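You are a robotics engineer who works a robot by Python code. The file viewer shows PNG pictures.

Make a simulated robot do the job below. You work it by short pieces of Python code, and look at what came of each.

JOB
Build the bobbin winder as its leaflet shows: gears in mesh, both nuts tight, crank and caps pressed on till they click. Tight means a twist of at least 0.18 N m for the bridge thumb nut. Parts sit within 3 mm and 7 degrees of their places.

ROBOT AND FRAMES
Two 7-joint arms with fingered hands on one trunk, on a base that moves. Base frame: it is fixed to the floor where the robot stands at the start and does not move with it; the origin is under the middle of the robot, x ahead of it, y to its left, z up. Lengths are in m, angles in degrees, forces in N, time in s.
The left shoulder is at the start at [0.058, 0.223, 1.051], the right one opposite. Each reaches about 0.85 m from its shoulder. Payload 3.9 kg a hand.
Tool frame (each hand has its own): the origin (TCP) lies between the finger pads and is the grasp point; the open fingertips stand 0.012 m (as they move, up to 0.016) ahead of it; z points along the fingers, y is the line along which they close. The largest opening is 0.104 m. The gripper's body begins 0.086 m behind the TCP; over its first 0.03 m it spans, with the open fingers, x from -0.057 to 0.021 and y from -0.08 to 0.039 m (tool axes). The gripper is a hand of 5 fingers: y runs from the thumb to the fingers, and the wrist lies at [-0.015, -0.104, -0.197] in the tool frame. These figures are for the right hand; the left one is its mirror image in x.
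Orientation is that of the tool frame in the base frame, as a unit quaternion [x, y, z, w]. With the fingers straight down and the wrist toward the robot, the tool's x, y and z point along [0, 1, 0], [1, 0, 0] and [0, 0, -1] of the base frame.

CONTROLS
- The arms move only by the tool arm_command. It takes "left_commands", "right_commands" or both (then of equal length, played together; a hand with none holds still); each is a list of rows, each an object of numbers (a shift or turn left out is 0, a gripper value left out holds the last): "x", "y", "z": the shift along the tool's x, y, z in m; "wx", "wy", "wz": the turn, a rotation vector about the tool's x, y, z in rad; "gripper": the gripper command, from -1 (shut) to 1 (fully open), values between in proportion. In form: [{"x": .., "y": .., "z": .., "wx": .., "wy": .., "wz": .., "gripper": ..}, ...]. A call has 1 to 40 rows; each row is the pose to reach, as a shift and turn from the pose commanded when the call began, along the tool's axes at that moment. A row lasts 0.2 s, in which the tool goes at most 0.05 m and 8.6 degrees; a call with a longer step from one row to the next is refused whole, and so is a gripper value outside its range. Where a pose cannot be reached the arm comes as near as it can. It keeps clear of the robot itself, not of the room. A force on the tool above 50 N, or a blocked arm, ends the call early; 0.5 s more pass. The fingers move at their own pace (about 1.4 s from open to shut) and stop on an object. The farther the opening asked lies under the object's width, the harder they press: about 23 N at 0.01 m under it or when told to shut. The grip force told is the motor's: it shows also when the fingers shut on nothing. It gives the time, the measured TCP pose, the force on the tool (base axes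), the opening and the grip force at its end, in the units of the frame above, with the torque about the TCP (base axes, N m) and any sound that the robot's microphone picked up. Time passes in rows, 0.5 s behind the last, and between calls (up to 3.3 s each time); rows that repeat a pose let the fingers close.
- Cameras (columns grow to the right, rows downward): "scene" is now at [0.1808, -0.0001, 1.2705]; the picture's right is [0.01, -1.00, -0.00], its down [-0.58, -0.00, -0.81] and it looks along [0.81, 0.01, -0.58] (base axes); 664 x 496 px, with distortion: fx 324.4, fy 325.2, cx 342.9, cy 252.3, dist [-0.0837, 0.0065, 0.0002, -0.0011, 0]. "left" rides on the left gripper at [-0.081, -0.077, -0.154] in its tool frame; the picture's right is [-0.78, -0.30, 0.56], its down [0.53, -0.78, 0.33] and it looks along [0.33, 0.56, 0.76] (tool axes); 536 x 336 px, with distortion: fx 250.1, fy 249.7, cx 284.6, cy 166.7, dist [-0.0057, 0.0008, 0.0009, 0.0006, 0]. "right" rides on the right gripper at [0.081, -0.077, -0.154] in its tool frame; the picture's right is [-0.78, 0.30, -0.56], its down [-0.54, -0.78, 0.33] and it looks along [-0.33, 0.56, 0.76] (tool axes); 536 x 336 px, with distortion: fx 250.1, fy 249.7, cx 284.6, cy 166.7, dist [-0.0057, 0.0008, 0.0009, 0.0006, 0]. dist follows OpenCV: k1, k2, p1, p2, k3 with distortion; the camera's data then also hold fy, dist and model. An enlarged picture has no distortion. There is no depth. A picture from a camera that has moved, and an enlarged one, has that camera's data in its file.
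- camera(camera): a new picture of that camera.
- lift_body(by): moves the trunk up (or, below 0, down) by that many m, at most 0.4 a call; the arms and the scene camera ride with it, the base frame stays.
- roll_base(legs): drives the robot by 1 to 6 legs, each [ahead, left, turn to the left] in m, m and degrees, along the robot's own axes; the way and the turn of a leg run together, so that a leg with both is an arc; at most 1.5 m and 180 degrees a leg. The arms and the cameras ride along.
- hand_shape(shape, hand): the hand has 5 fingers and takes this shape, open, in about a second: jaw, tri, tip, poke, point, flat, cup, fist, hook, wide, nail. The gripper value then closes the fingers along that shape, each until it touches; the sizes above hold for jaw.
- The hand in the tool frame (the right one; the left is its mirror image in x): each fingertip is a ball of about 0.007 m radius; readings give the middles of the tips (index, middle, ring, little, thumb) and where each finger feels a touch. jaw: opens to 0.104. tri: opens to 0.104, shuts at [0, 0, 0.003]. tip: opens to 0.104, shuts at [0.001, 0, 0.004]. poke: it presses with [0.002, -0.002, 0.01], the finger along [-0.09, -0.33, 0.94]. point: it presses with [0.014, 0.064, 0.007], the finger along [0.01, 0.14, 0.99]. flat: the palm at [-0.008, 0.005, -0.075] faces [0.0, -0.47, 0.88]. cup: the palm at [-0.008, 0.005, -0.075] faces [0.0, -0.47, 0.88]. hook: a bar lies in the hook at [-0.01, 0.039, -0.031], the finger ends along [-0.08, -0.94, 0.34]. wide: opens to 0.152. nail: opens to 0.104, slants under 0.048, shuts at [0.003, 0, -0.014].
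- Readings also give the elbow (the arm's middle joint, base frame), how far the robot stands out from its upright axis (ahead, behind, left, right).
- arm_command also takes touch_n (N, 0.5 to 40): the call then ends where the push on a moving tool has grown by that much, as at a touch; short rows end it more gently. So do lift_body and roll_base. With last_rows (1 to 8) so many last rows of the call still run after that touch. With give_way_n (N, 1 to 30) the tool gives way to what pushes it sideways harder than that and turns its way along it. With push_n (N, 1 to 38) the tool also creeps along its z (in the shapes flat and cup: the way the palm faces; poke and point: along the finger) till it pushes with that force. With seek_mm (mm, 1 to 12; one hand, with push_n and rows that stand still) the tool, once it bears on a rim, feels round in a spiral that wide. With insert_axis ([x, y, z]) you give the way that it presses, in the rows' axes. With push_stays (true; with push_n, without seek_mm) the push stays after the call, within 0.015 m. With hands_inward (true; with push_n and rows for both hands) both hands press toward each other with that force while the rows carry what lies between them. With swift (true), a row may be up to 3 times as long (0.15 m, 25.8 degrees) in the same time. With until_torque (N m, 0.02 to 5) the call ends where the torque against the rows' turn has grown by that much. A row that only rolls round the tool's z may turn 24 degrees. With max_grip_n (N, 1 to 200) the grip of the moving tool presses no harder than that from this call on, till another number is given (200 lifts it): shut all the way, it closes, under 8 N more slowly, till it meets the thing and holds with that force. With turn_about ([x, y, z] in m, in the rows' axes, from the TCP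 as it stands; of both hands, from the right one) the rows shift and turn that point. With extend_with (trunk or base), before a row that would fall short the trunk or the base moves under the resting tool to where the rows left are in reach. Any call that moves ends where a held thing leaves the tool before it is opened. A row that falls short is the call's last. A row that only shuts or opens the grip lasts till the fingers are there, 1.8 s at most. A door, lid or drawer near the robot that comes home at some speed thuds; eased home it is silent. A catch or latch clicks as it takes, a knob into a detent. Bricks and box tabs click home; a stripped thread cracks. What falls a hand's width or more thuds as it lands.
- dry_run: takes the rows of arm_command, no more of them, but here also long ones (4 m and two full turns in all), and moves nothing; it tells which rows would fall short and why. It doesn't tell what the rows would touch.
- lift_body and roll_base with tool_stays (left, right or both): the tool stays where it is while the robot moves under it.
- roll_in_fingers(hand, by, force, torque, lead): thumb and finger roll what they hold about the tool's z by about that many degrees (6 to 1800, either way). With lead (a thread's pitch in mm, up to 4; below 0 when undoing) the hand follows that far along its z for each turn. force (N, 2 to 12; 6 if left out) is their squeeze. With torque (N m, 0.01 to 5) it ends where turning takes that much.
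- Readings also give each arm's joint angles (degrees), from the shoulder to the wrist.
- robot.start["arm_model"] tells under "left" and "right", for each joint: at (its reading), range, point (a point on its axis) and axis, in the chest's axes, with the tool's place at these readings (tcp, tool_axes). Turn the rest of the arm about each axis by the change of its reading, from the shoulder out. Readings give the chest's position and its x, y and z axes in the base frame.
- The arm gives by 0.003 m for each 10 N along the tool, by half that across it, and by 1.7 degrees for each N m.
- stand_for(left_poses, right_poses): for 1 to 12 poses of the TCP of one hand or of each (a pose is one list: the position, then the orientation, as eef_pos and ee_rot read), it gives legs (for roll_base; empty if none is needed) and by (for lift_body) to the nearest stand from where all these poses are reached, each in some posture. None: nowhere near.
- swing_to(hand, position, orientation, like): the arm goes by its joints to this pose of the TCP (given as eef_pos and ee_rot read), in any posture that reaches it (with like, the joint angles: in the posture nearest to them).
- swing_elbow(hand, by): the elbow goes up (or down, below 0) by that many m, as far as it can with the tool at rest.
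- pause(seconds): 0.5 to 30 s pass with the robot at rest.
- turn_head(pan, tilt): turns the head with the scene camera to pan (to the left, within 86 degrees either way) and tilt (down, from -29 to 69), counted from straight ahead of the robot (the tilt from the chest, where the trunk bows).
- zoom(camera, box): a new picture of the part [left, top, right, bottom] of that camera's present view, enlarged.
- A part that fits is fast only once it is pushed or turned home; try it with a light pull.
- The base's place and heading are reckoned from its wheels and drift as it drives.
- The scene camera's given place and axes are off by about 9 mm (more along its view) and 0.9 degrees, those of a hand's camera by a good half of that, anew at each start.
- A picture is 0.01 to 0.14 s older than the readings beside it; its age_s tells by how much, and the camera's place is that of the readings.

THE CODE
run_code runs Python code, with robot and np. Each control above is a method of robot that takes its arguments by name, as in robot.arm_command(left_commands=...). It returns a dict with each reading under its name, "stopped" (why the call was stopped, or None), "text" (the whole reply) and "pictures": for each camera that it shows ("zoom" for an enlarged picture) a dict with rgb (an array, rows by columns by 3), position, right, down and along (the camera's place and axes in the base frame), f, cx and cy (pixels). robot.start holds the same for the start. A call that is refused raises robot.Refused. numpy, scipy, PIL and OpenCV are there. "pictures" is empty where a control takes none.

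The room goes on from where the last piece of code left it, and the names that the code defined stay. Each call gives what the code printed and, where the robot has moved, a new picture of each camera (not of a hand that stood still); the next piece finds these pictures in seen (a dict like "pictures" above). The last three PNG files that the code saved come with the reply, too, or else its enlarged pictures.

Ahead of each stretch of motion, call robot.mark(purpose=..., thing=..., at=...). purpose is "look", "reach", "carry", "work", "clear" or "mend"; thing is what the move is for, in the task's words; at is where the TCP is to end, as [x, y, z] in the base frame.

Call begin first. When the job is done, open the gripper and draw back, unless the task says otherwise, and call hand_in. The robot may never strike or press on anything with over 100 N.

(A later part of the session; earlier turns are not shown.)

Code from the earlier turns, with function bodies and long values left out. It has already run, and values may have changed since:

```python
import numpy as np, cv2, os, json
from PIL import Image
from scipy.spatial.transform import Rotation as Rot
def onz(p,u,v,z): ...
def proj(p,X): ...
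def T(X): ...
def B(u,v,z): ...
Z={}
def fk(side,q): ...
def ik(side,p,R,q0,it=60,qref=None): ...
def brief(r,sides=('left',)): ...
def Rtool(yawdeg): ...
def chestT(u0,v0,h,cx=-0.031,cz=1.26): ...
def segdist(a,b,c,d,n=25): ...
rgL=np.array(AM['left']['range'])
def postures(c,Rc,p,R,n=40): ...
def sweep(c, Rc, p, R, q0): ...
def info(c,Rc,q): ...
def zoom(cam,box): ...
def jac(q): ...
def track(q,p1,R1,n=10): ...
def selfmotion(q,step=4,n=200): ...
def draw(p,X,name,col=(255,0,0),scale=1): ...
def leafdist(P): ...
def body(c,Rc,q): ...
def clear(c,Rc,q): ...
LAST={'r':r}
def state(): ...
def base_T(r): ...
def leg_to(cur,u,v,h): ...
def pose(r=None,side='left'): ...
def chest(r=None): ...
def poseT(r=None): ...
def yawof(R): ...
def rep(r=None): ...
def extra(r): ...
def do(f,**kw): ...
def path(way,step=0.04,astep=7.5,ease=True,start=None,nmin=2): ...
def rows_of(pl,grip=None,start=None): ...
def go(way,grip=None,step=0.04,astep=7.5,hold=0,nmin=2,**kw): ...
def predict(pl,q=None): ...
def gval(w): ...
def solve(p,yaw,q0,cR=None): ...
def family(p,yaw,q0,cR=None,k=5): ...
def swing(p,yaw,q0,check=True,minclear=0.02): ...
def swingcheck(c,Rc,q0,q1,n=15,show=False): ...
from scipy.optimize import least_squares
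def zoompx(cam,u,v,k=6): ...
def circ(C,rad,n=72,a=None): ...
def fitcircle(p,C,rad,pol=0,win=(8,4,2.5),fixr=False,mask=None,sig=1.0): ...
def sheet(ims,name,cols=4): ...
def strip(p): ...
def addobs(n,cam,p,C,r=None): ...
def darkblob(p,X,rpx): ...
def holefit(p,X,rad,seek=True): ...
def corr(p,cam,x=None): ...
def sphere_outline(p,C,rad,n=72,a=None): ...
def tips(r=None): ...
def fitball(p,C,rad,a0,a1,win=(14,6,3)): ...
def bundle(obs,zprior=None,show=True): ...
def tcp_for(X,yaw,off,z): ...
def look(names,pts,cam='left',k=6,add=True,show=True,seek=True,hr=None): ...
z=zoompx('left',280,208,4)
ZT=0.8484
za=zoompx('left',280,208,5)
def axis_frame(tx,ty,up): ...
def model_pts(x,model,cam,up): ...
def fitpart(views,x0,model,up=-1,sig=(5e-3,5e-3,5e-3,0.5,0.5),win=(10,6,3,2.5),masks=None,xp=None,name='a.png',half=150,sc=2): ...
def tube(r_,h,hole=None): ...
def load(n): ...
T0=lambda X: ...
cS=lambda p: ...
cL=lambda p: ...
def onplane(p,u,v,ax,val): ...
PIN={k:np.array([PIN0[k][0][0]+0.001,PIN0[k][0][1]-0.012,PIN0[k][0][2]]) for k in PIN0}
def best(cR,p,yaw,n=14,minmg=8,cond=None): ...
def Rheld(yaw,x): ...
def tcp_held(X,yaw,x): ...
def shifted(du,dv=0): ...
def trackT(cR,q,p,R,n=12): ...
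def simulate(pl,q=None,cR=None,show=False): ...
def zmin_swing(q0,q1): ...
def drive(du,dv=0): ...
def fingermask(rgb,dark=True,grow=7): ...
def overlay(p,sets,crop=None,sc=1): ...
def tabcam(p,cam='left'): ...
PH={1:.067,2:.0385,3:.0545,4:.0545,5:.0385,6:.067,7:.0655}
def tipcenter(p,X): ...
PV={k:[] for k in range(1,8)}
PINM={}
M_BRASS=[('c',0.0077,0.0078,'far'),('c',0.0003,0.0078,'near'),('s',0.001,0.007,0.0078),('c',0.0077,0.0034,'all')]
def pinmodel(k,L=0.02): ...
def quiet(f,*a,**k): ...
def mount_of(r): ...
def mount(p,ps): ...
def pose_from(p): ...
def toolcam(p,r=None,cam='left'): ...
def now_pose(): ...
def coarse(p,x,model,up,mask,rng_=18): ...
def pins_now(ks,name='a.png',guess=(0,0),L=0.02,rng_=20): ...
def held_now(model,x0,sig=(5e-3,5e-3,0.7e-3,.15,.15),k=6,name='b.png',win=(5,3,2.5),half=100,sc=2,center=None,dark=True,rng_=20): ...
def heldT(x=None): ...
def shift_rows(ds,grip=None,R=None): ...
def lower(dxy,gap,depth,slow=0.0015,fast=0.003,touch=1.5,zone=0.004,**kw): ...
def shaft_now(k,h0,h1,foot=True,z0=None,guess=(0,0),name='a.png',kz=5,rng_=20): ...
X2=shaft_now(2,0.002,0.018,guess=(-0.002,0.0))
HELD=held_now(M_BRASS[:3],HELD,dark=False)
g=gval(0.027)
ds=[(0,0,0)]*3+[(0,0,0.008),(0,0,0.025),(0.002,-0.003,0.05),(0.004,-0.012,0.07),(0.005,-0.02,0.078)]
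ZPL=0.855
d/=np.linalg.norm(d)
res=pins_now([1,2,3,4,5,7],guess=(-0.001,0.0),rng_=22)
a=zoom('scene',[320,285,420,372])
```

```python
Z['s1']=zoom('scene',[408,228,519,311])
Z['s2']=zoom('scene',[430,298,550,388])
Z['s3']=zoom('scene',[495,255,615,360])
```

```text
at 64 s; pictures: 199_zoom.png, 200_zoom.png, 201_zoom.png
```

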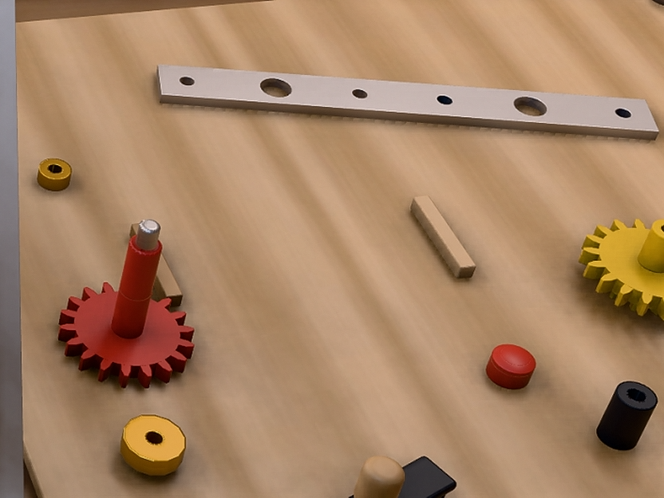

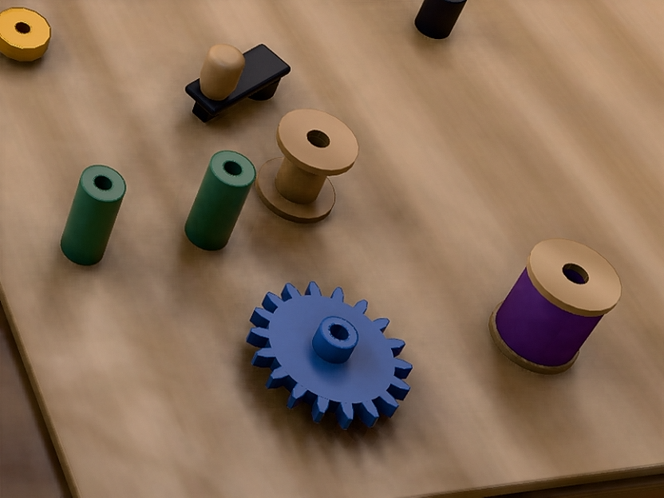

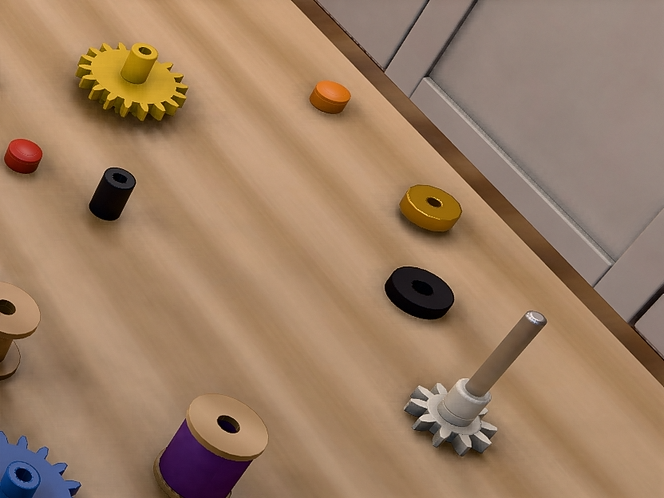

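```python
for k in res: PIN[k][:2]=res[k][:2]
d=(PIN[5]-PIN[2])[:2];d/=np.linalg.norm(d);PIN[1][:2]=PIN[2][:2]-0.0445*d;PIN[6][:2]=PIN[5][:2]+0.0445*d
ROW=np.degrees(np.arctan2(d[1],d[0]));print('row',ROW)
pp={'green1':[('t2',251.5,315),('s2',103,183)],'green2':[('t2',353,250),('s2',232,168)],'wood':[('t2',413,197),('s2',318,138)],'blue':[('t2',483,336.5),('s2',338,331)],
'nut1':[('t2',145,229),('s1',154,437)],'red':[('t2',68.5,62),('s1',149,227)],'knob':[('t2',320,163),('s2',225,55)],'purple':[('t2',627,202),('s2',575,273)],
'black':[('t3',145.5,287),('s3',120,178)],'redcap':[('t3',58,300),('s1',512,357)],'yellow':[('t3',126,162),('s3',145,50.5)],'orange':[('t3',298,137),('s3',331,91)],
'nut2':[('t3',402,197),('s3',434,202)],'disc2':[('t3',416.5,272),('s3',421.5,286)],'white':[('t3',478,245),('s3',537,317)],'brass1':[('t1',156,364),('s1',54.5,167.5)],
'bh1':[('t1',240.5,254),('s1',187,81)],'bh2':[('t1',315,232),('s1',276,87.5)],'bh3':[('t1',381,212),('s1',360,93.5)],'bh4':[('t1',446,193),('s1',444.5,100)],'bh5':[('t1',510,174),('s1',530,106.5)],'bh6':[('t1',575,154.5),('s1',623,113)]}
TC={k:tabcam(Z[k],'scene') for k in('t1','t2','t3','s1','s2','s3')};names=list(pp)
def mv(p,x):
    q=dict(p);R_=Rot.from_rotvec(x[3:]).as_matrix();q['position']=p['position']+x[:3]
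    for k in('right','down','along'): q[k]=R_@p[k]
    return q
def f(x):
    X=x[12:].reshape(-1,3);e=[]
    for n,Xn in zip(names,X):
        for k,u,v in pp[n]: e+=list((proj(mv(TC[k],x[:6] if k[0]=='t' else x[6:12]),Xn)[0]-[u,v])/1.0)
        if n.startswith('bh'): e.append((Xn[2]-0.8544)/3e-4)
        if n=='brass1': e.append((Xn[2]-0.8564)/3e-4)
    g=dict(zip(names,X));e.append((g['nut1'][2]-g['nut2'][2])/3e-4);e.append((g['green1'][2]-g['green2'][2])/3e-4);e.append((g['redcap'][2]-g['orange'][2])/5e-4);e.append((np.linalg.norm(g['bh2']-g['bh5'])-0.126)/3e-4)
    return np.r_[e,x[:6]/[.015,.015,.003,.004,.004,.02],x[6:12]/[.002,.002,.003,.003,.003,.002]]
X0=[onz(TC[pp[n][1][0]],*pp[n][1][1:],0.87) for n in names]
o=least_squares(f,np.r_[np.zeros(12),np.ravel(X0)],x_scale=1e-3);print(o.x[:12],np.abs(o.fun).max())
PART=dict(zip(names,o.x[12:].reshape(-1,3)))
for n in names: print(n,PART[n],'h',round(PART[n][2]-ZT,4))
SC=o.x[6:12]
```

```text
row 6.791465178133885
[ 0.005  -0.0006  0.0004 -0.0017 -0.0007  0.0124 -0.0001  0.     -0.0014  0.0003  0.0014 -0.0001] 1.6397048367643947
green1 [0.5457 0.1219 0.9006] h 0.0522
green2 [0.6003 0.1227 0.9006] h 0.0522
wood [0.6456 0.1374 0.8934] h 0.045
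blue [0.6208 0.0596 0.8788] h 0.0304
nut1 [0.5561 0.2346 0.8646] h 0.0162
red [0.5668 0.3013 0.9219] h 0.0735
knob [0.6266 0.1849 0.8939] h 0.0455
purple [0.7093 0.0607 0.9004] h 0.052
black [0.7555 0.2216 0.8774] h 0.029
redcap [0.7295 0.2658 0.8574] h 0.009
yellow [0.8116 0.3038 0.8889] h 0.0405
orange [0.93   0.2876 0.8574] h 0.009
nut2 [0.923  0.1948 0.8646] h 0.0162
disc2 [0.8866 0.1489 0.8565] h 0.0081
white [0.8435 0.0728 0.9393] h 0.0909
brass1 [0.5676 0.4153 0.8564] h 0.008
bh1 [0.656  0.476  0.8544] h 0.006
bh2 [0.7    0.4646 0.8544] h 0.006
bh3 [0.7407 0.4543 0.8544] h 0.006
bh4 [0.7812 0.4436 0.8544] h 0.006
bh5 [0.822  0.4328 0.8544] h 0.006
bh6 [0.8658 0.4218 0.8544] h 0.006
at 64 s; pictures: none, as the robot has not moved
```

```python
def tubem(r_,h,hole=None,ch=0.0003):
    return [('c',h-ch,r_,'far'),('c',ch,r_,'near'),('s',0.001,h-0.001,r_)]+([('c',h-ch,hole,'all')] if hole else [])
M_BRASS=tubem(0.008,0.008,0.0035)
SZ=(5e-3,5e-3,1e-4,.15,.15)
for pic in (z,za):
    p=toolcam(pic);mk=fingermask(p['rgb'],False);fitpart([p],coarse(p,np.array([-0.003,-0.001,-0.0068,0,0]),M_BRASS,-1,mk),M_BRASS,sig=SZ,win=(4,2.5),masks=[mk],name=None)
robot.mark(purpose='reach',thing='brass spacer',at=list(B(0.565,0.415,0.842)))
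r=drive(PART['brass1'][0]-0.004-poseT()[0][0])
def part_now(model,X,k=6,name='a.png',rng_=45,half=100,sc=2,win=(5,3,2.5),sig=(5e-3,5e-3,1e-5,1e-4,1e-4),cam='left',dark=False):
    v=tabcam(robot.camera(camera=cam)['pictures'][cam],cam);x0=np.r_[X,0,0];uv=proj(v,model_pts(x0,model,v['position'],1)[0]);u,w=(uv.min(0)+uv.max(0))/2
    p=tabcam(zoompx(cam,u,w,k),cam);mk=fingermask(p['rgb'],dark);x0=coarse(p,x0,model,1,mk,rng_);LAST['part']=p
    return fitpart([p],x0,model,up=1,sig=sig,win=win,half=half,sc=sc,name=name,masks=[mk])[:3]
X=part_now(M_BRASS,[*PART['brass1'][:2],ZT])
print(now_pose()[0])
```

```text
fit [-2.6 -1.9 -6.8] tilt [ 1.9 -1.1] sd [0.1 0.1 0.1] [1.1 1.1] med px 0.26 130
fit [-2.5 -2.  -6.8] tilt [ 2.  -1.3] sd [0.1 0.1 0.1] [1.1 0.9] med px 0.33 105
stop None | t 66.8 | p [0.5627 0.441  0.9535] yaw 103.8 tiltvec [-4.83 -0.01] | F [0.5 0.4 0.9] Tq [-0.01   0.017  0.   ] | w 0.0274 gf 0.1
   q [32.8, 115.7, -87.9, 90.6, 59.5, -35.0, 98.2] elbow [0.484 0.152 1.368] clear 0.099 chest [ 0.651 -0.345  1.263]
   base [ 0.6831 -0.3394 15.75  ] min clear 0.062
fit [566.5 415.7 848.4] tilt [-0. -0.] sd [0.1 0.  0. ] [0. 0.] med px 0.48 133
[0.5633 0.4415 0.9553]
at 67 s; pictures: scene, right, left, a.png
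```

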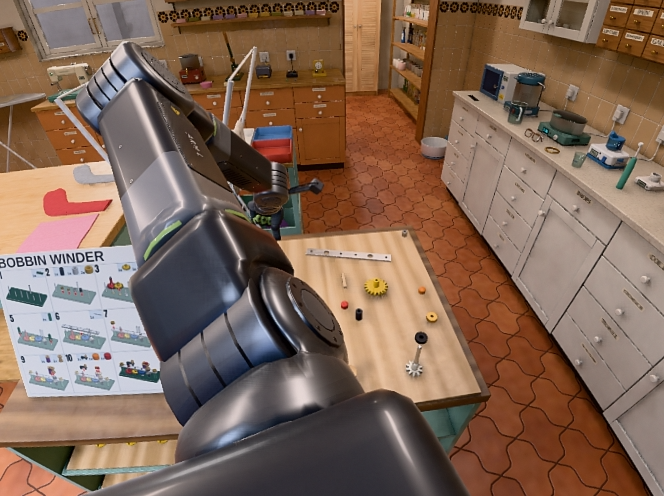

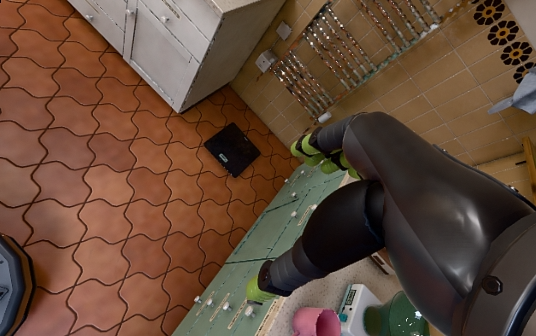

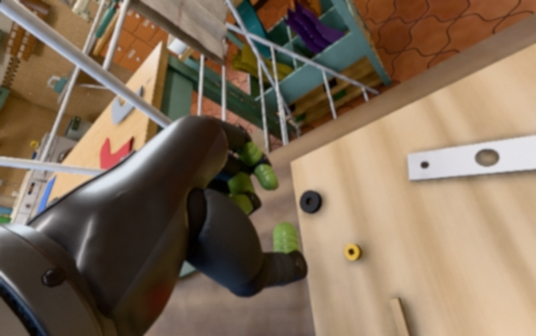

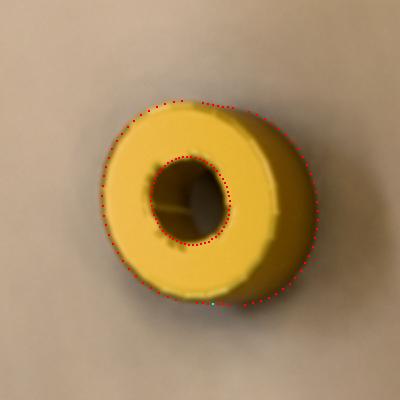

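```python
PART['disc1']=onz(tabcam(robot.camera(camera='left')['pictures']['left']),311,201,0.8564);print(PART['disc1'])
def rows_to(way,grip=None,step=0.04,astep=7.5,nmin=2,show=False,minclear=0.02):
    st=now_pose();pl=path(way,step,astep,start=st,nmin=nmin);q,m,mx=simulate(pl,show=show)
    print('   plan: rows',len(pl),'q',q.round(0),'clear',m,'max dq',mx);assert m>minclear and (q>rgL[:,0]).all() and (q<rgL[:,1]).all(),(m,q)
    return rows_of(pl,grip,start=st)
def goto(way,grip=None,step=0.04,astep=7.5,nmin=2,minclear=0.02,**kw):
    return do('arm_command',left_commands=rows_to(way,grip,step,astep,nmin,minclear=minclear),**kw)
def offset_in_tool(X):
    p,R=now_pose();return R.T@(np.array(X)-p)
NAIL=(-0.0020,-0.0018)
tgt=tcp_for(X,104,NAIL,0.866)
r=goto([(tgt+[0,0.003,0.03],104),(tgt,104)],step=0.035)
X=part_now(M_BRASS,X,rng_=30);print(offset_in_tool(X))
```

```text
[0.53   0.4797 0.8564]
   plan: rows 5 q [  41.  107. -104.   89.   38.  -29.  123.] clear 0.046 max dq 7.6
stop None | t 68.2 | p [0.5651 0.4179 0.8644] yaw 103.7 tiltvec [-0.19  0.17] | F [0.  0.4 0.3] Tq [ 0.01  -0.017  0.01 ] | w 0.0274 gf 0.0
   q [40.8, 106.9, -104.8, 88.4, 38.1, -28.4, 123.7] elbow [0.492 0.171 1.316] clear 0.046 chest [ 0.654 -0.346  1.262]
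   extra {"left joints allow a turn about the tool's z of": [110.0, -120.0]}
fit [566.3 416.8 848.4] tilt [-0. -0.] sd [0. 0. 0.] [0. 0.] med px 0.4 122
[-0.0003 -0.0023  0.0169]
at 68 s; pictures: scene, left, a.png
```

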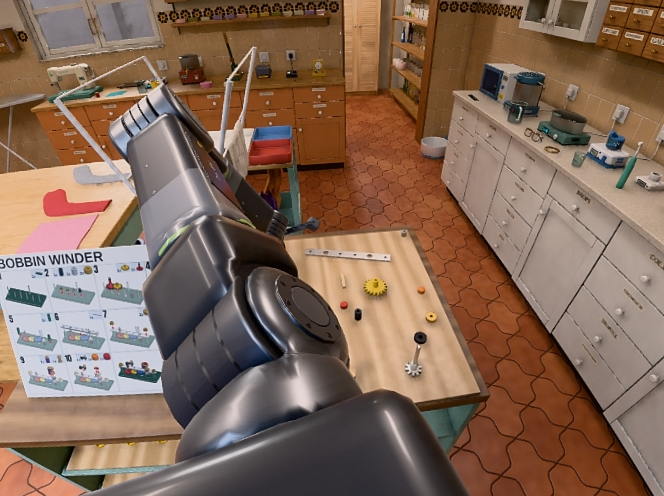

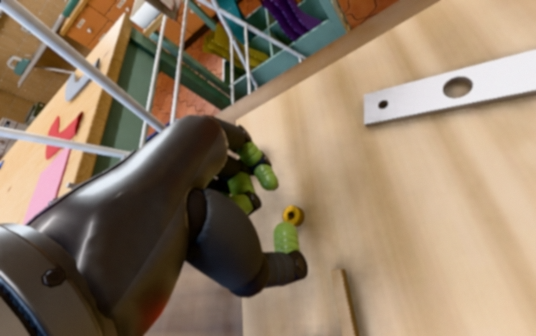

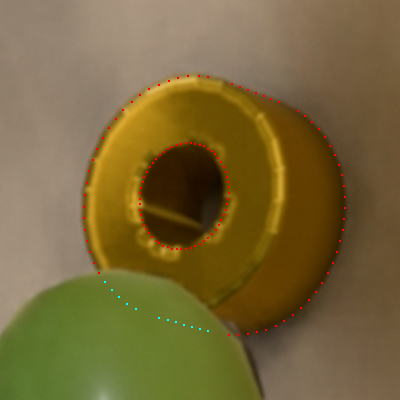

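```python
def tool_rows(ds,grip=None):
    rows=[{'x':round(float(d[0]),5),'y':round(float(d[1]),5),'z':round(float(d[2]),5)} for d in ds]
    if grip is not None:
        for r_ in rows: r_['gripper']=float(grip)
    return rows
def down_to_tray(off,want,gap):
    dx,dy=off[0]-want[0],off[1]-want[1];zs=list(np.linspace(0,gap-0.004,max(2,int(np.ceil((gap-0.004)/0.005))+1))[1:])+[gap-0.002,gap,gap+0.0015,gap+0.003]
    return do('arm_command',left_commands=tool_rows([(dx,dy,z_) for z_ in zs]),touch_n=2.5)
r=down_to_tray(offset_in_tool(X),NAIL,0.8648-0.8413)
HELD=held_now(M_BRASS,[-0.002,-0.0018,-0.0068,0,0],sig=SZ,dark=False)
```

```text
stop stopped in row 8 (left hand): the force on the tool changed by as much as was asked; the commanded pose now lies on the row's line, as far along as the tool got | t 70.6 | p [0.5641 0.4161 0.8423] yaw 103.7 tiltvec [-0.13  0.32] | F [ 0.7 -0.8  0.9] Tq [ 0.036 -0.002 -0.01 ] | w 0.0268 gf 0.1
   q [42.1, 103.5, -108.8, 85.8, 33.8, -27.5, 129.4] elbow [0.503 0.18  1.302] clear 0.04 chest [ 0.654 -0.346  1.262]
   extra {'left_touch': [[-0.0054, 0.0155, -0.0071], None, None, None, None], "left joints allow a turn about the tool's z of": [110.0, -110.0], 'stopped in row 8 (left hand)': "the force on the tool changed by as much as was asked; the commanded pose now lies on the row's line, as far along as the tool got"}
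fit [-1.7 -1.3 -6.8] tilt [ 2.2 -2.8] sd [0.1 0.1 0.1] [0.8 0.8] med px 0.52 134
at 71 s; pictures: scene, left, b.png
```

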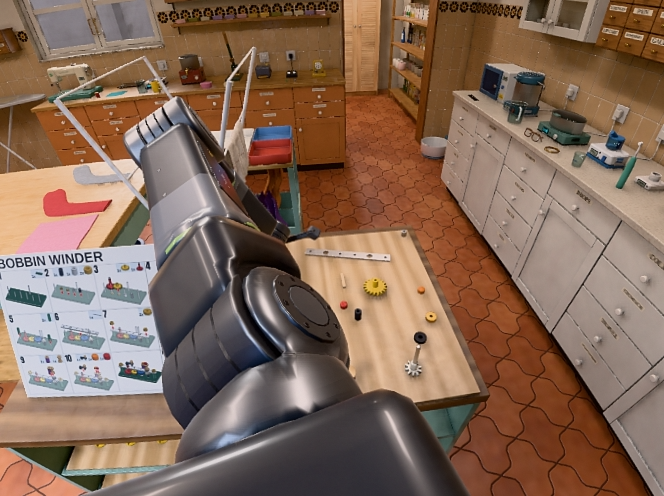

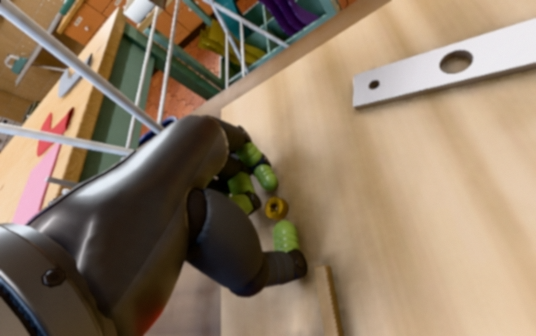

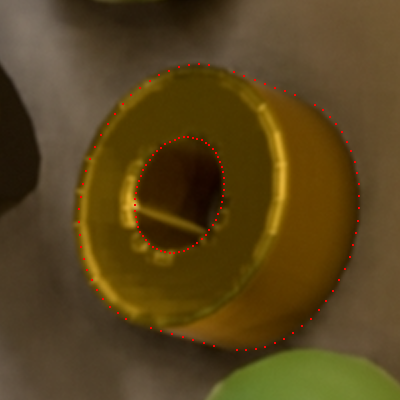

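```python
BIAS=HELD[3:].copy()
def shut_lift(force=8,push=2,thing='',at=(0,0,0),lift=(0.008,0.016,0.024),more=None):
    kw=dict(push_n=push) if push else {}
    r=do('arm_command',left_commands=[{'gripper':-1}]*2,max_grip_n=force,**kw)
    robot.mark(purpose='carry',thing=thing,at=list(B(*at)))
    st=now_pose();pl=[(st[0]+[0,0,h],st[1]) for h in lift]
    if more:
        pl+=path(more,start=pl[-1]);q,m,mx=simulate(pl);print('   plan',q.round(0),m,mx);assert m>0.02
    return do('arm_command',left_commands=rows_of(pl,start=st))
u_=poseT()[0][0]
r=shut_lift(8,2,'brass spacer',(0.218,0.466,0.89),more=[((u_,0.435,0.915),104),((u_,0.464,0.945),104)])
HELD=held_now(M_BRASS,HELD,sig=SZ,dark=False)
```

```text
stop None | t 72.3 | p [0.5631 0.415  0.8406] yaw 103.7 tiltvec [-0.13  0.32] | F [-1.3 -0.6  2.9] Tq [ 0.014 -0.003 -0.03 ] | w 0.0118 gf 5.5
   q [42.1, 103.5, -108.9, 85.9, 33.7, -27.5, 129.6] elbow [0.503 0.18  1.302] clear 0.04 chest [ 0.654 -0.346  1.262]
   extra {'left_mean force': [0.06, -0.37, 2.05], 'left_touch': [[-0.0021, 0.0082, -0.0084], None, None, None, [-0.0001, -0.0093, -0.0091]], 'right_mean force': [-0.17, 0.05, -0.12], "left joints allow a turn about the tool's z of": [110.0, -110.0]}
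   plan [ 32. 113. -90.  84.  66. -27.  95.] 0.042 7.8
stop None | t 74.5 | p [0.5623 0.4617 0.9448] yaw 103.8 tiltvec [-0.02 -0.26] | F [ 0.5 -0.4 -0.1] Tq [0.007 0.027 0.05 ] | w 0.0126 gf 4.1
   q [30.5, 113.3, -89.3, 83.4, 67.1, -26.0, 94.1] elbow [0.495 0.162 1.36 ] clear 0.098 chest [ 0.654 -0.346  1.262]
   extra {'left_touch': [[-0.0011, 0.0073, -0.01], None, None, None, [-0.0004, -0.0094, -0.0117]], "left joints allow a turn about the tool's z of": [20.0, -100.0]}
fit [-1.5 -1.9 -6.8] tilt [ 1.8 -3.5] sd [0.1 0.1 0.1] [1.  0.9] med px 0.46 102
at 74 s; pictures: scene, left, b.png
```

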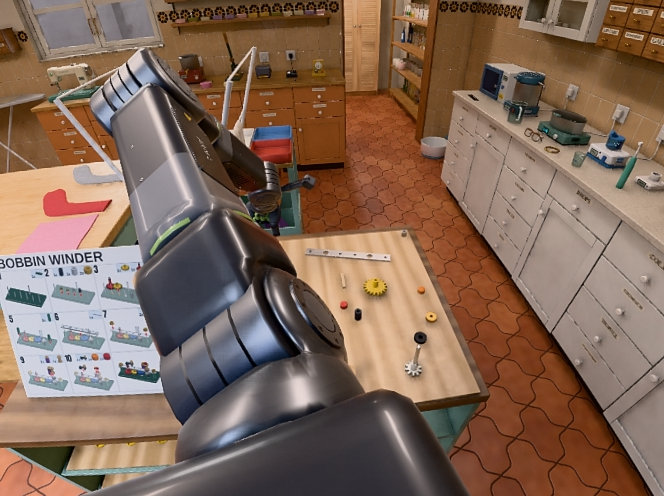

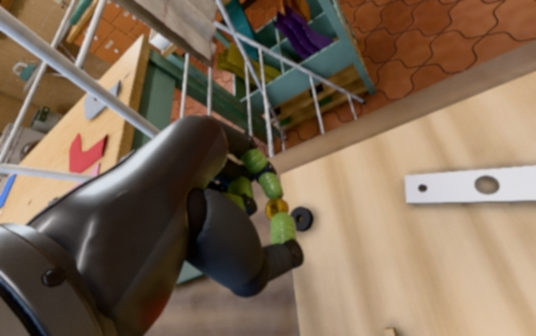

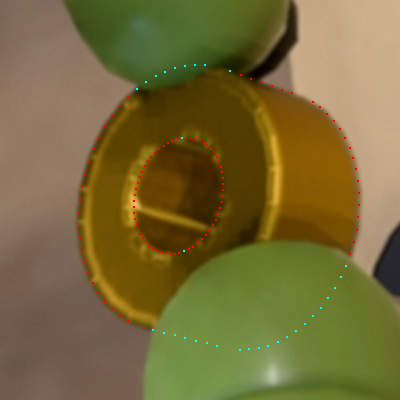

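```python
r=drive(PIN[3][0]-0.002-poseT()[0][0])
def update_plate(res,rot=True):
    ks=list(res);A=np.array([PIN[k][:2] for k in ks]);Bm=np.array([res[k][:2] for k in ks]);a0=A.mean(0);b0=Bm.mean(0);th=0
    if rot and len(ks)>1:
        a=A-a0;b=Bm-b0;th=np.arctan2((a[:,0]*b[:,1]-a[:,1]*b[:,0]).sum(),(a*b).sum())
    R_=np.array([[np.cos(th),-np.sin(th)],[np.sin(th),np.cos(th)]])
    for k in PIN: PIN[k][:2]=R_@(PIN[k][:2]-a0)+b0
    print('   plate moved',((b0-a0)*1e3).round(1),'deg %.2f'%np.degrees(th),'resid',[((res[k]-PIN[k])[:2]*1e3).round(1).tolist() for k in ks])
res=pins_now([3,4,5,7],rng_=45)
HELD=held_now(M_BRASS,HELD,sig=SZ,dark=False)
```

```text
stop None | t 77.6 | p [0.2139 0.4581 0.944 ] yaw 104.0 tiltvec [-0.02 -0.26] | F [-0.7 -0.2 -0.2] Tq [0. 0. 0.] | w 0.0126 gf 3.7
   q [30.5, 113.3, -89.2, 83.5, 66.9, -26.1, 94.2] elbow [0.15  0.161 1.36 ] clear 0.069 chest [ 0.305 -0.348  1.262]
   extra {'left_touch': [[-0.0004, 0.0071, -0.01], None, None, None, [0.0003, -0.0087, -0.0114]]}
   base [ 0.3381 -0.3423 15.85  ] min clear 0.072
pin 3 [0.2144 0.4602 0.9095] off mm [-3.58 -5.89]
pin 4 [0.2556 0.4655 0.9095] off mm [-3.83 -5.64]
pin 5 [0.2971 0.4708 0.8935] off mm [-3.98 -5.23]
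pin 7 [0.2485 0.5226 0.9205] off mm [-4.19 -5.6 ]
fit [-1.5 -1.9 -6.8] tilt [ 3.1 -5.8] sd [0.1 0.1 0.1] [0.9 0.9] med px 0.6 101
at 78 s; pictures: scene, right, left, a.png, b.png
```

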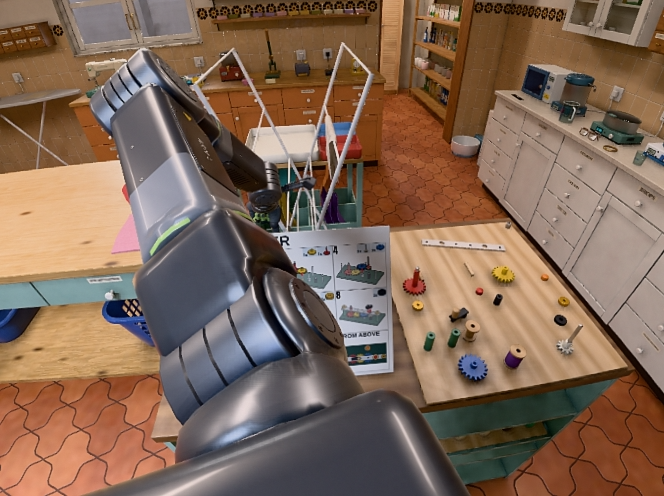

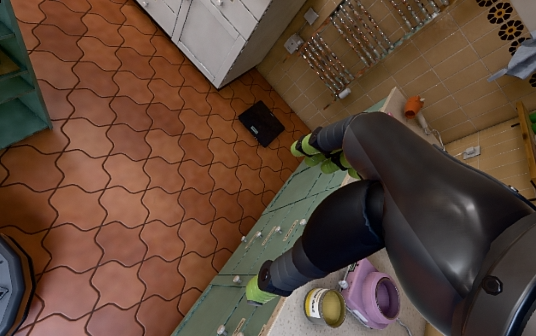

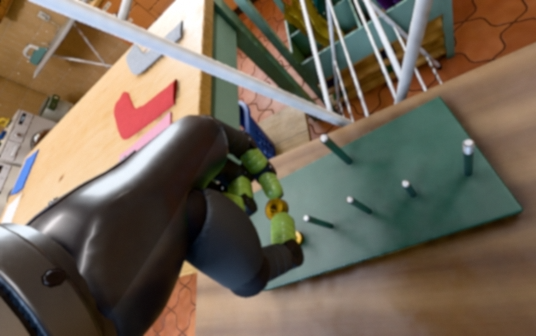

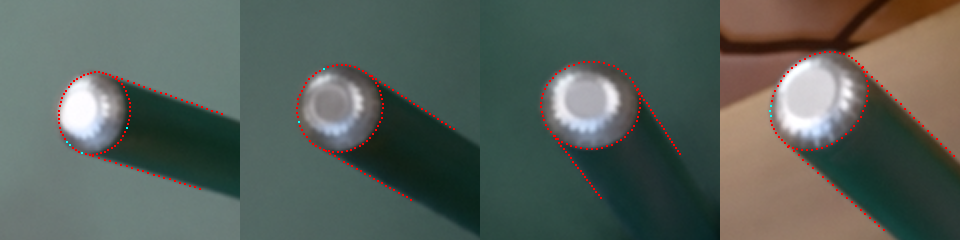

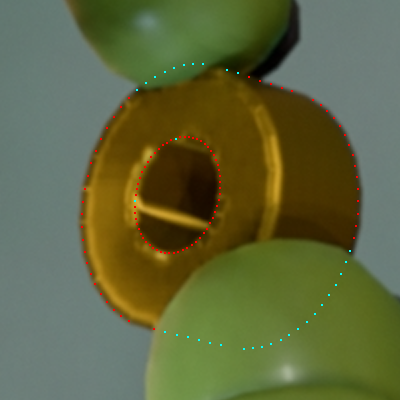

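```python
views={}
for k in PV:
    for p in PV[k][(1 if k in(2,3,4,5,7) else 0):]:
        H,W=p['rgb'].shape[:2];X=onz(p,W/2,H/2,PIN[k][2]);mk=np.zeros((H,W),bool)
        x0=coarse(p,np.r_[X,0,0],pinmodel(k),1,mk,46);xx=quiet(fitpart,[p],x0,pinmodel(k),up=1,sig=(5e-3,5e-3,1e-5,1e-4,1e-4),win=(4,2.5),masks=[mk],name=None)
        views.setdefault(tuple(p['position'].round(5)),{})[k]=(strip(p),proj(p,xx[:3]-[0,0,0.0015])[0])
print([(k,list(v)) for k,v in views.items()])
def plate_pts(g):
    # g: height of pins 2/5, 1/6, 7 over pins 3/4; gap 1-2; pin 7's place
    return {1:np.array([-0.063-g[3],0,g[1]]),2:np.array([-0.063,0,g[0]]),3:np.array([-0.021,0,0]),4:np.array([0.021,0,0]),5:np.array([0.063,0,g[0]]),6:np.array([0.063+g[3],0,g[1]]),7:np.array([g[4],g[5],g[2]])}
def place(pts,x):
    R_=Rot.from_rotvec([x[4],x[5],0]).as_matrix()@Rot.from_rotvec([0,0,x[3]]).as_matrix();return {k:R_@v+x[:3] for k,v in pts.items()}
vk=list(views);g0=np.array([-0.016,0.0125,0.011,0.0445,0.021,0.0575])
def f(x):
    pts=plate_pts(x[:6]);e=list((x[:6]-g0)/[.001,.001,.001,.0004,.003,.003])
    for i,key in enumerate(vk):
        xv=x[6+6*i:12+6*i];P=place(pts,xv)
        for k,(p,uv) in views[key].items(): e+=list((proj(p,P[k]-[0,0,0.0015])[0]-uv)/0.6)
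        e+=list(xv[4:]/0.003)
    return np.array(e)
o=least_squares(f,np.r_[g0,np.tile([0.239,0.468,0.9095,0.12,0,0],len(vk))],x_scale=1e-3,loss='soft_l1')
sd=np.sqrt(np.diag(np.linalg.inv(o.jac.T@o.jac)));print(o.x[:6],sd[:6]);print(o.x[6:].reshape(-1,6),sd[6:12]);print(o.fun.round(1))
```

```text
[((np.float64(0.2908), np.float64(0.38739), np.float64(1.10061)), [1, 2, 3, 4, 5, 7]), ((np.float64(0.28358), np.float64(0.40895), np.float64(1.03991)), [3, 4, 5, 7]), ((np.float64(0.28556), np.float64(0.40897), np.float64(1.03141)), [3, 4, 5]), ((np.float64(0.31412), np.float64(0.40525), np.float64(1.09927)), [3, 4, 5, 7])]
[-0.016   0.0119  0.0102  0.0446  0.0209  0.0584] [0.0001 0.0003 0.0006 0.0003 0.0001 0.0005]
[[ 0.2385  0.469   0.9087  0.119  -0.0005 -0.0003]
 [ 0.2395  0.4698  0.9093  0.1162 -0.001  -0.0012]
 [ 0.2397  0.4701  0.9089  0.1181  0.0003 -0.0012]
 [ 0.2344  0.4633  0.9081  0.1268  0.0008 -0.0014]] [0.0001 0.0001 0.0002 0.0012 0.0026 0.0021]
[-0.  -0.6 -0.8  0.4 -0.   0.3 -0.  -0.3  0.2  0.3 -0.4 -0.2  0.9  0.5 -0.3 -0.1 -0.2 -0.2 -0.2 -0.1 -0.1 -0.1  0.4  0.2 -0.2 -0.  -0.1 -0.1 -0.3 -0.4 -0.2
  0.1  0.2 -0.2 -0.1  0.1  0.1 -0.4 -1.2 -0.   0.8 -0.1 -0.2 -0.2  0.2  0.4  0.3 -0.5]
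at 78 s; pictures: none, as the robot has not moved
```

```python
GEO=np.array([-0.016,0.012,0.010,0.0446,0.021,0.0584]);PLX=np.array([0.2344,0.4633,0.9081,0.1268,0,0])
def set_plate(x):
    global ROW,ZPL
    PLX[:]=x;P=place(plate_pts(GEO),PLX)
    for k in P: PIN[k]=P[k]
    ROW=np.degrees(PLX[3]);ZPL=PLX[2]-0.0545
set_plate(PLX)
def plate_now(ks,rng_=25,name='a.png',L=0.02,extra=None):
    n0={k:len(PV[k]) for k in ks};res=quiet(pins_now,ks,name=name,rng_=rng_,L=L)
    ob={k:(PV[k][-1],proj(PV[k][-1],res[k]-[0,0,0.0015])[0]) for k in res};x0=PLX.copy();x0[2]=0.9088
    def f(x):
        P=place(plate_pts(GEO),x);e=[]
        for k,(p,uv) in ob.items(): e+=list((proj(p,P[k]-[0,0,0.0015])[0]-uv)/0.8)
        return np.r_[e,(x[2]-0.9088)/0.0008,(x[3]-x0[3])/0.01,x[4:]/0.002]
    o=least_squares(f,x0,x_scale=1e-3,loss='soft_l1');d=o.x-PLX;set_plate(o.x)
    print('   plate',o.x[:3],'row %.2f'%ROW,'moved',(d[:3]*1e3).round(1),'resid px',(o.fun[:2*len(ob)]*0.8).round(1))
def unbias(x): return np.r_[x[:3],x[3:]-BIAS]
HELD[2]=-0.0062
HELD=held_now(M_BRASS,HELD,sig=SZ,dark=False,name=None)
p_,R=tcp_held(PIN[3]+[0,0,0.006],104,unbias(HELD))
r=goto([(p_,R)],step=0.02)
plate_now([4,5,6,7])
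HELD=held_now(M_BRASS,HELD,sig=SZ,dark=False)
def gapto(k,X=None):
    b,ax=heldT(unbias(HELD));d=(PIN[k] if X is None else X)-b;print('   pin - part (mm)',(d*1e3).round(2),'lean',np.degrees(ax[:2]).round(1));return d
d=gapto(3)
```

```text
fit [-1.2 -1.6 -6.2] tilt [ 2.7 -6. ] sd [0.1 0.1 0.1] [0.9 0.8] med px 0.55 101
   plan: rows 2 q [ 30. 108. -91.  80.  60. -28. 100.] clear 0.051 max dq 3.6
stop None | t 78.6 | p [0.2102 0.4611 0.9098] yaw 104.0 tiltvec [-3.15 -0.19] | F [-0.5  0.6  0.6] Tq [0.039 0.012 0.   ] | w 0.0126 gf 3.7
   q [30.5, 107.9, -91.4, 80.3, 60.1, -27.5, 100.1] elbow [0.158 0.172 1.331] clear 0.052 chest [ 0.306 -0.348  1.262]
   extra {'left_touch': [[-0.0009, 0.0071, -0.0098], None, None, None, [0.0007, -0.0093, -0.0105]], "left joints allow a turn about the tool's z of": [90.0, -90.0]}
   plate [0.2331 0.4618 0.9092] row 7.03 moved [-1.3 -1.5  1.1] resid px [-0.4  0.9  1.   2.  -1.  -0.7  1.3 -1.6]
fit [-1.2 -1.6 -6.2] tilt [ 2.4 -6.3] sd [0.1 0.1 0.1] [0.9 0.9] med px 0.53 100
   pin - part (mm) [ 0.04 -1.07 -6.18] lean [-0.2 -0.4]
at 79 s; pictures: scene, left, a.png, b.png
```

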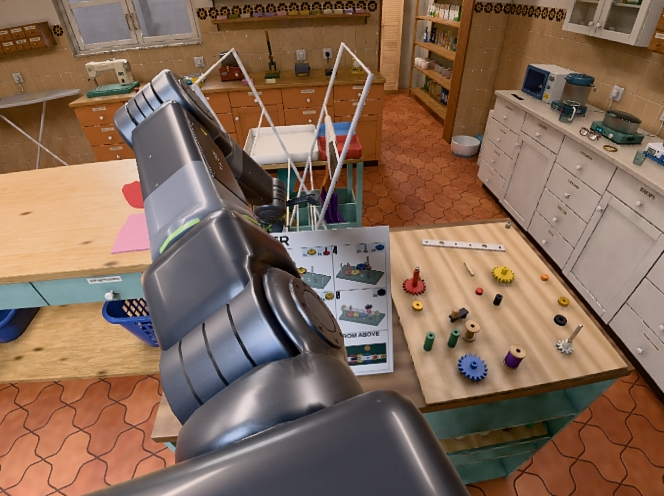

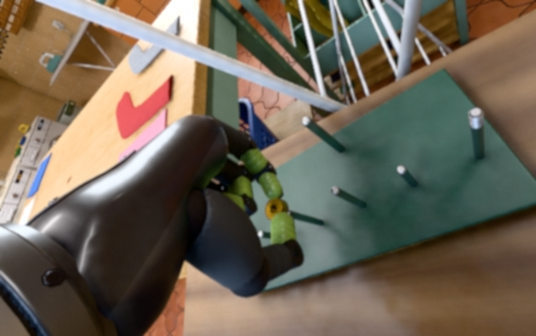

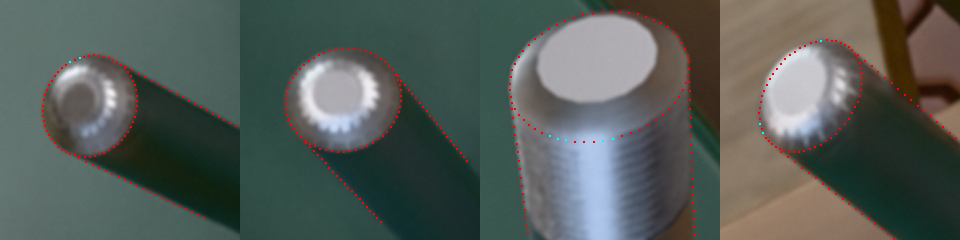

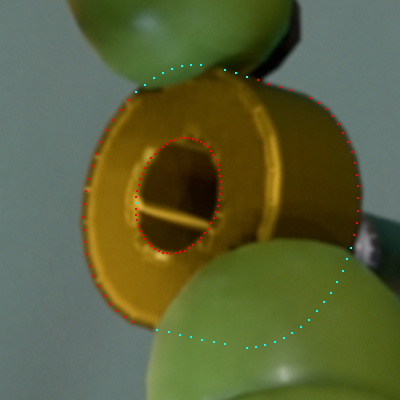

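```python
r=lower(d[:2],-d[2],0.016,touch=2.5)
plate_now([4,5,7],name='a.png')
HELD=held_now(M_BRASS[:3],HELD,sig=SZ,dark=False);d=gapto(3)
```

```text
stop stopped in row 8 (left hand): the force on the tool changed by as much as was asked; the commanded pose now lies on the row's line, as far along as the tool got | t 80.6 | p [0.2106 0.4598 0.8981] yaw 104.0 tiltvec [-3.15 -0.19] | F [-0.1  0.8  0.3] Tq [0.009 0.005 0.01 ] | w 0.0091 gf 3.4
   q [30.6, 106.6, -92.6, 79.6, 58.3, -26.9, 102.4] elbow [0.157 0.173 1.326] clear 0.046 chest [ 0.306 -0.349  1.262]
   extra {"left joints allow a turn about the tool's z of": [90.0, -90.0], 'stopped in row 8 (left hand)': "the force on the tool changed by as much as was asked; the commanded pose now lies on the row's line, as far along as the tool got"}
   plate [0.2329 0.4628 0.9088] row 7.28 moved [-0.2  1.1 -0.4] resid px [-9.   1.3  0.1 -3.1  5.6  0.1]
fit [ 1.   1.9 -6.2] tilt [ 1.5 -3.1] sd [0.3 0.4 0.1] [8.3 4.3] med px 0.31 6
   pin - part (mm) [ 3.41 -2.56  1.43] lean [ 3.  -0.7]
at 81 s; pictures: scene, left, a.png, b.png
```

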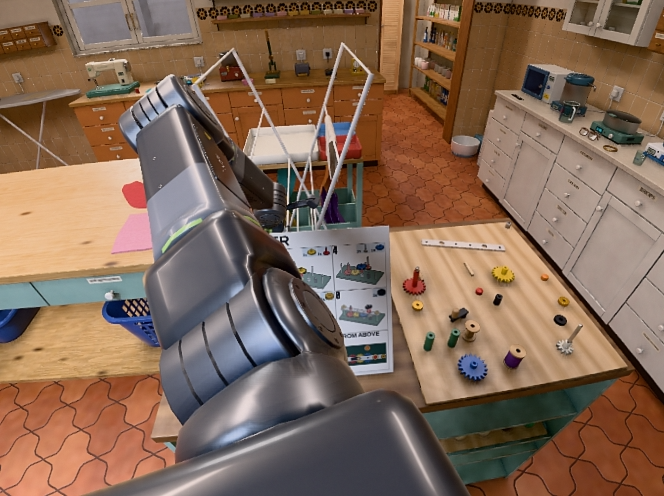

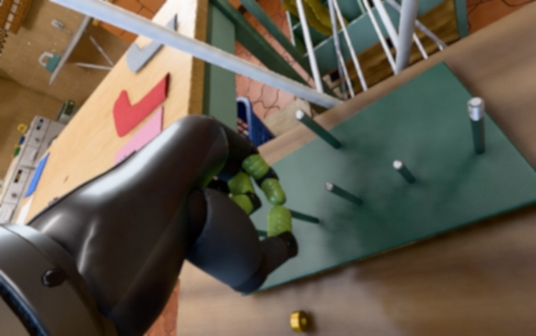

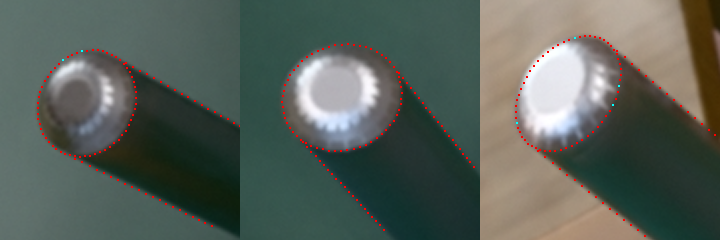

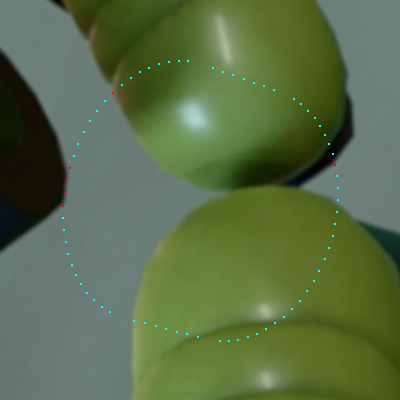

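```python
v=robot.camera(camera='left')['pictures']['left'];Image.fromarray(v['rgb']).save('a.png')
zz=zoompx('left',299,312,4);Image.fromarray(zz['rgb']).save('b.png')
print(onz(tabcam(v),299,321,0.85),now_pose())
```

```text
[0.1774 0.3836 0.85  ] (array([0.2097, 0.4611, 0.9011]), array([[-0.9686, -0.2426, -0.0545],
       [-0.2429,  0.97  , -0.0013],
       [ 0.0532,  0.012 , -0.9985]]))
at 81 s; pictures: a.png, b.png
```

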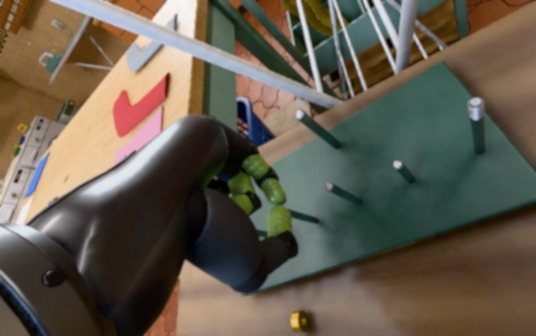

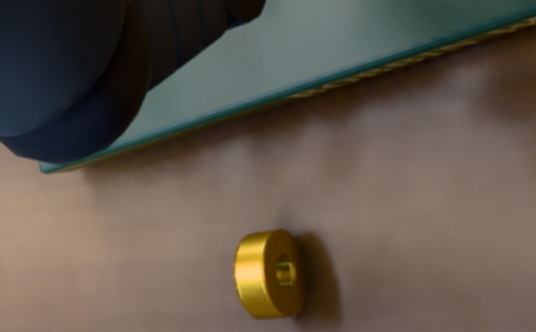

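```python
pz=tabcam(zz)
ZTAB=0.8424
def lying_pts(c,az,cam):
    ax=np.array([np.cos(az),np.sin(az),0]);e1=np.array([-ax[1],ax[0],0]);a=np.linspace(0,2*np.pi,48,endpoint=False)
    ring=lambda h,r_:np.array(c)+ax*h+r_*(np.cos(a)[:,None]*e1+np.sin(a)[:,None]*np.array([0,0,1.]))
    return ring(0.004,0.008),ring(-0.004,0.008),ring(0.004,0.0033)
def f(x):
    c=np.array([x[0],x[1],ZTAB+0.008]);ax=np.array([np.cos(x[2]),np.sin(x[2]),0])
    A,Bk,Hh=[proj(pz,q) for q in lying_pts(c,x[2],None)]
    return np.r_[proj(pz,c+ax*0.004)[0]-[285.5,273],A[:,0].max()-306,A[:,0].min()-265,Bk[:,0].min()-234.5,A[:,1].min()-229.5,A[:,1].max()-317]
o=least_squares(f,[0.177,0.384,0.0],x_scale=[1e-3,1e-3,0.1]);print(o.x,np.degrees(o.x[2]),o.fun.round(1));LY=o.x.copy()
Image.fromarray(overlay(pz,lying_pts([*LY[:2],ZTAB+0.008],LY[2],None),crop=(np.array([*LY[:2],ZTAB+0.008]),70),sc=3)).save('a.png')
Sv=tabcam(robot.camera(camera='scene')['pictures']['scene'],'scene')
print('leaflet corners now',onz(Sv,389,226,1.108),onz(Sv,394,373,0.846),onz(Sv,300,228,1.108))
def Rtilt(yaw,ty=0,tx=0): return Rtool(yaw)@Rot.from_rotvec(np.radians([tx,ty,0])).as_matrix()
for du in (-0.06,0.0,0.08):
  cR=shifted(du,0.015);cR=(cR[0]+[0,0,0.015],cR[1])
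  for yaw,ty in [(130,0),(150,0),(170,0),(150,15),(170,15)]:
    b_=best(cR,(0.185,0.384,0.835),Rtilt(yaw,ty),cond=lambda q:q[5]<0 and q[4]>0,n=20)
    print(du,yaw,ty,(b_[0][0],b_[0][2].round(0)) if b_ else None)
```

```text
[ 0.1784  0.3843 -0.2288] -13.11049292469478 [ 0.9 -0.3  0.8 -0.2 -1.5 -0.2  0.5]
leaflet corners now [0.4629 0.2258 1.108 ] [0.4623 0.0745 0.846 ] [0.2977 0.2404 1.108 ]
-0.06 130 0 (-0.002, array([-44., 106., -35.,  91.,  55., -36., 156.]))
-0.06 150 0 (0.014, array([-48., 103., -25.,  84.,  77., -47., 150.]))
-0.06 170 0 (0.025, array([-57.,  93.,  -0.,  75.,  83., -65., 149.]))
-0.06 150 15 (0.028, array([  83.,   86., -138.,   71.,   81.,  -69.,  123.]))
-0.06 170 15 (0.041, array([  75.,   81., -135.,   58.,  100.,  -73.,  125.]))
0.0 130 0 (-0.003, array([-29., 103., -56.,  90.,  47., -31., 161.]))
0.0 150 0 (0.014, array([-41., 104., -42.,  85.,  76., -37., 152.]))
0.0 170 0 (0.033, array([-56., 105., -27.,  76., 103., -43., 146.]))
0.0 150 15 (0.037, array([-57., 101., -20.,  72.,  96., -50., 121.]))
0.0 170 15 (0.041, array([  72.,   87., -134.,   60.,   99.,  -69.,  122.]))
0.08 130 0 (-0.007, array([  11.,  101., -100.,   87.,   36.,  -25.,  163.]))
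0.08 150 0 (0.014, array([-44., 103., -53.,  82.,  75., -22., 156.]))
0.08 170 0 (0.032, array([-50., 102., -44.,  75., 108., -33., 139.]))
0.08 150 15 (0.037, array([-49., 100., -40.,  71., 103., -38., 115.]))
0.08 170 15 (0.044, array([-48.,  92., -28.,  58., 109., -58., 114.]))
at 81 s; pictures: a.png
```

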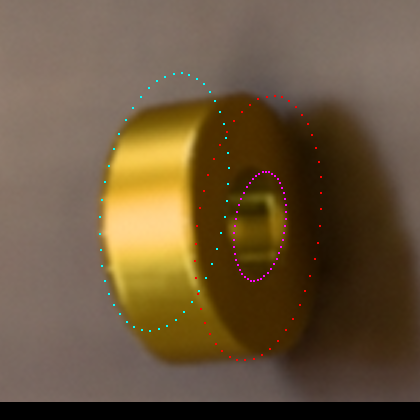

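```python
fs=sorted(f for f in os.listdir('pics') if f.endswith('.png') and 176<=int(f[:3])<=190);print(fs)
for f_ in fs:
    p=load(f_[:-4]);print(f_,p['position'],p['f'],p['cx'],p['cy'])
```

```text
['176_left.png', '177_left.png', '178_left.png', '178_right.png', '178_scene.png', '180_left.png', '181_zoom.png', '182_left.png', '183_zoom.png', '184_left.png', '185_left.png', '186_left.png', '186_right.png', '186_scene.png', '188_zoom.png', '189_left.png', '189_right.png', '189_scene.png', '190_left.png']
176_left.png [ 0.6845 -0.0868  1.0264] 250.1 284.6 166.7
177_left.png [ 0.6845 -0.0868  1.0264] 250.1 284.6 166.7
178_left.png [ 0.6845 -0.0868  1.0264] 250.1 284.6 166.7
178_right.png [ 0.4563 -1.1828  1.4414] 250.1 284.6 166.7
178_scene.png [ 0.36   -0.6534  1.4754] 324.4 342.9 252.3
180_left.png [ 0.6854 -0.0863  1.0226] 250.1 284.6 166.7
181_zoom.png [ 0.6854 -0.0863  1.0226] 1235.7 209.3 -70.8
182_left.png [ 0.6854 -0.0863  1.0226] 250.1 284.6 166.7
183_zoom.png [ 0.6854 -0.0863  1.0226] 1479.0 304.1 -84.7
184_left.png [ 0.6854 -0.0863  1.0226] 250.1 284.6 166.7
185_left.png [ 0.6854 -0.0863  1.0226] 250.1 284.6 166.7
186_left.png [ 0.6854 -0.0863  1.0226] 250.1 284.6 166.7
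186_right.png [ 0.4562 -1.1826  1.4414] 250.1 284.6 166.7
186_scene.png [ 0.3597 -0.6531  1.4754] 324.4 342.9 252.3
188_zoom.png [ 0.6788 -0.1061  1.1004] 738.9 44.8 67.5
189_left.png [ 0.6788 -0.1061  1.1004] 250.1 284.6 166.7
189_right.png [ 0.4561 -1.1831  1.4413] 250.1 284.6 166.7
189_scene.png [ 0.3596 -0.6536  1.4754] 324.4 342.9 252.3
190_left.png [ 0.6788 -0.1061  1.1004] 250.1 284.6 166.7
at 81 s; pictures: none, as the robot has not moved
```

```python
pA,pB,pF=[toolcam(load(n)) for n in('181_zoom','183_zoom','182_left')]
pT,RTt=pose_from(load('183_zoom'));up=RTt.T@np.array([0,0,1.]);print(pT,up)
tA,tB,tF=[tabcam(load(n)) for n in('181_zoom','183_zoom','182_left')]
nomask=lambda p:np.zeros(p['rgb'].shape[:2],bool)
foot=quiet(fitpart,[tA],[0.1761,0.4623,0.8544,0,0],[('s',0.002,0.018,.003),('c',0,.003,'near')],up=1,sig=(5e-3,5e-3,1e-5,1e-4,1e-4),win=(4,2.5),masks=[nomask(tA)],name=None)
m=[('c',-0.0015,0.003,'all')];x0=coarse(tB,np.array([0.1761,0.4623,0.8929,0,0]),m,1,nomask(tB),12)
tip=fitpart([tB],x0,m,up=1,sig=(5e-3,5e-3,1e-5,1e-4,1e-4),win=(3,2),masks=[nomask(tB)],half=50,sc=4,name='a.png');print('foot',foot[:3],'tip',tip[:3])
# the other pins in the whole picture
ob={}
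P=place(plate_pts(GEO),np.array([0.2387,0.4697,0.9088,0.118,0,0]))
for k in (3,4,5):
    a=tF['rgb'].astype(float);g=np.clip(np.minimum(a[...,0],a[...,2])-110,0,None);u,v=proj(tF,P[k]-[0,0,0.0007])[0];yy,xx=np.mgrid[:336,:536];w=g*((xx-u)**2+(yy-v)**2<49)
    print(k,(u,v),(w*xx).sum()/w.sum(),(w*yy).sum()/w.sum())
for zt in (-0.0068,-0.0056,-0.0044):
    mk=fingermask(pB['rgb'],False);x=quiet(fitpart,[pB],coarse(pB,np.array([-0.002,-0.002,zt,0.03,-0.14]),M_BRASS[:3],-1,mk),M_BRASS[:3],sig=SZ,win=(4,2.5),masks=[mk],name=None)
    ax=RTt@axis_frame(x[3],x[4],-1)[2];print(zt,'middle of spacer',pT+RTt@x[:3]+0.004*ax,np.degrees(ax[:2]))
```

```text
[0.1739 0.4635 0.8767] [ 0.0843  0.0162 -0.9963]
fit [176.2 462.1 892.9] tilt [-0. -0.] sd [0.1 0.1 0. ] [0. 0.] med px 0.58 59
foot [0.1764 0.4622 0.8544] tip [0.1762 0.4621 0.8929]
3 (np.float64(306.4134039205086), np.float64(175.71359047368693)) 307.24395161290323 174.4502688172043
4 (np.float64(372.64830836325496), np.float64(138.69413976150867)) 373.157251908397 138.20763358778626
5 (np.float64(466.77726564704807), np.float64(105.76854934082473)) 467.78277080062793 105.48763736263736
-0.0068 middle of spacer [0.177  0.4618 0.8872] [-3.5311  0.7917]
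-0.0056 middle of spacer [0.1761 0.4622 0.8861] [-2.4418 -0.2076]
-0.0044 middle of spacer [0.1752 0.4627 0.885 ] [-1.1417 -1.3441]
at 81 s; pictures: a.png
```

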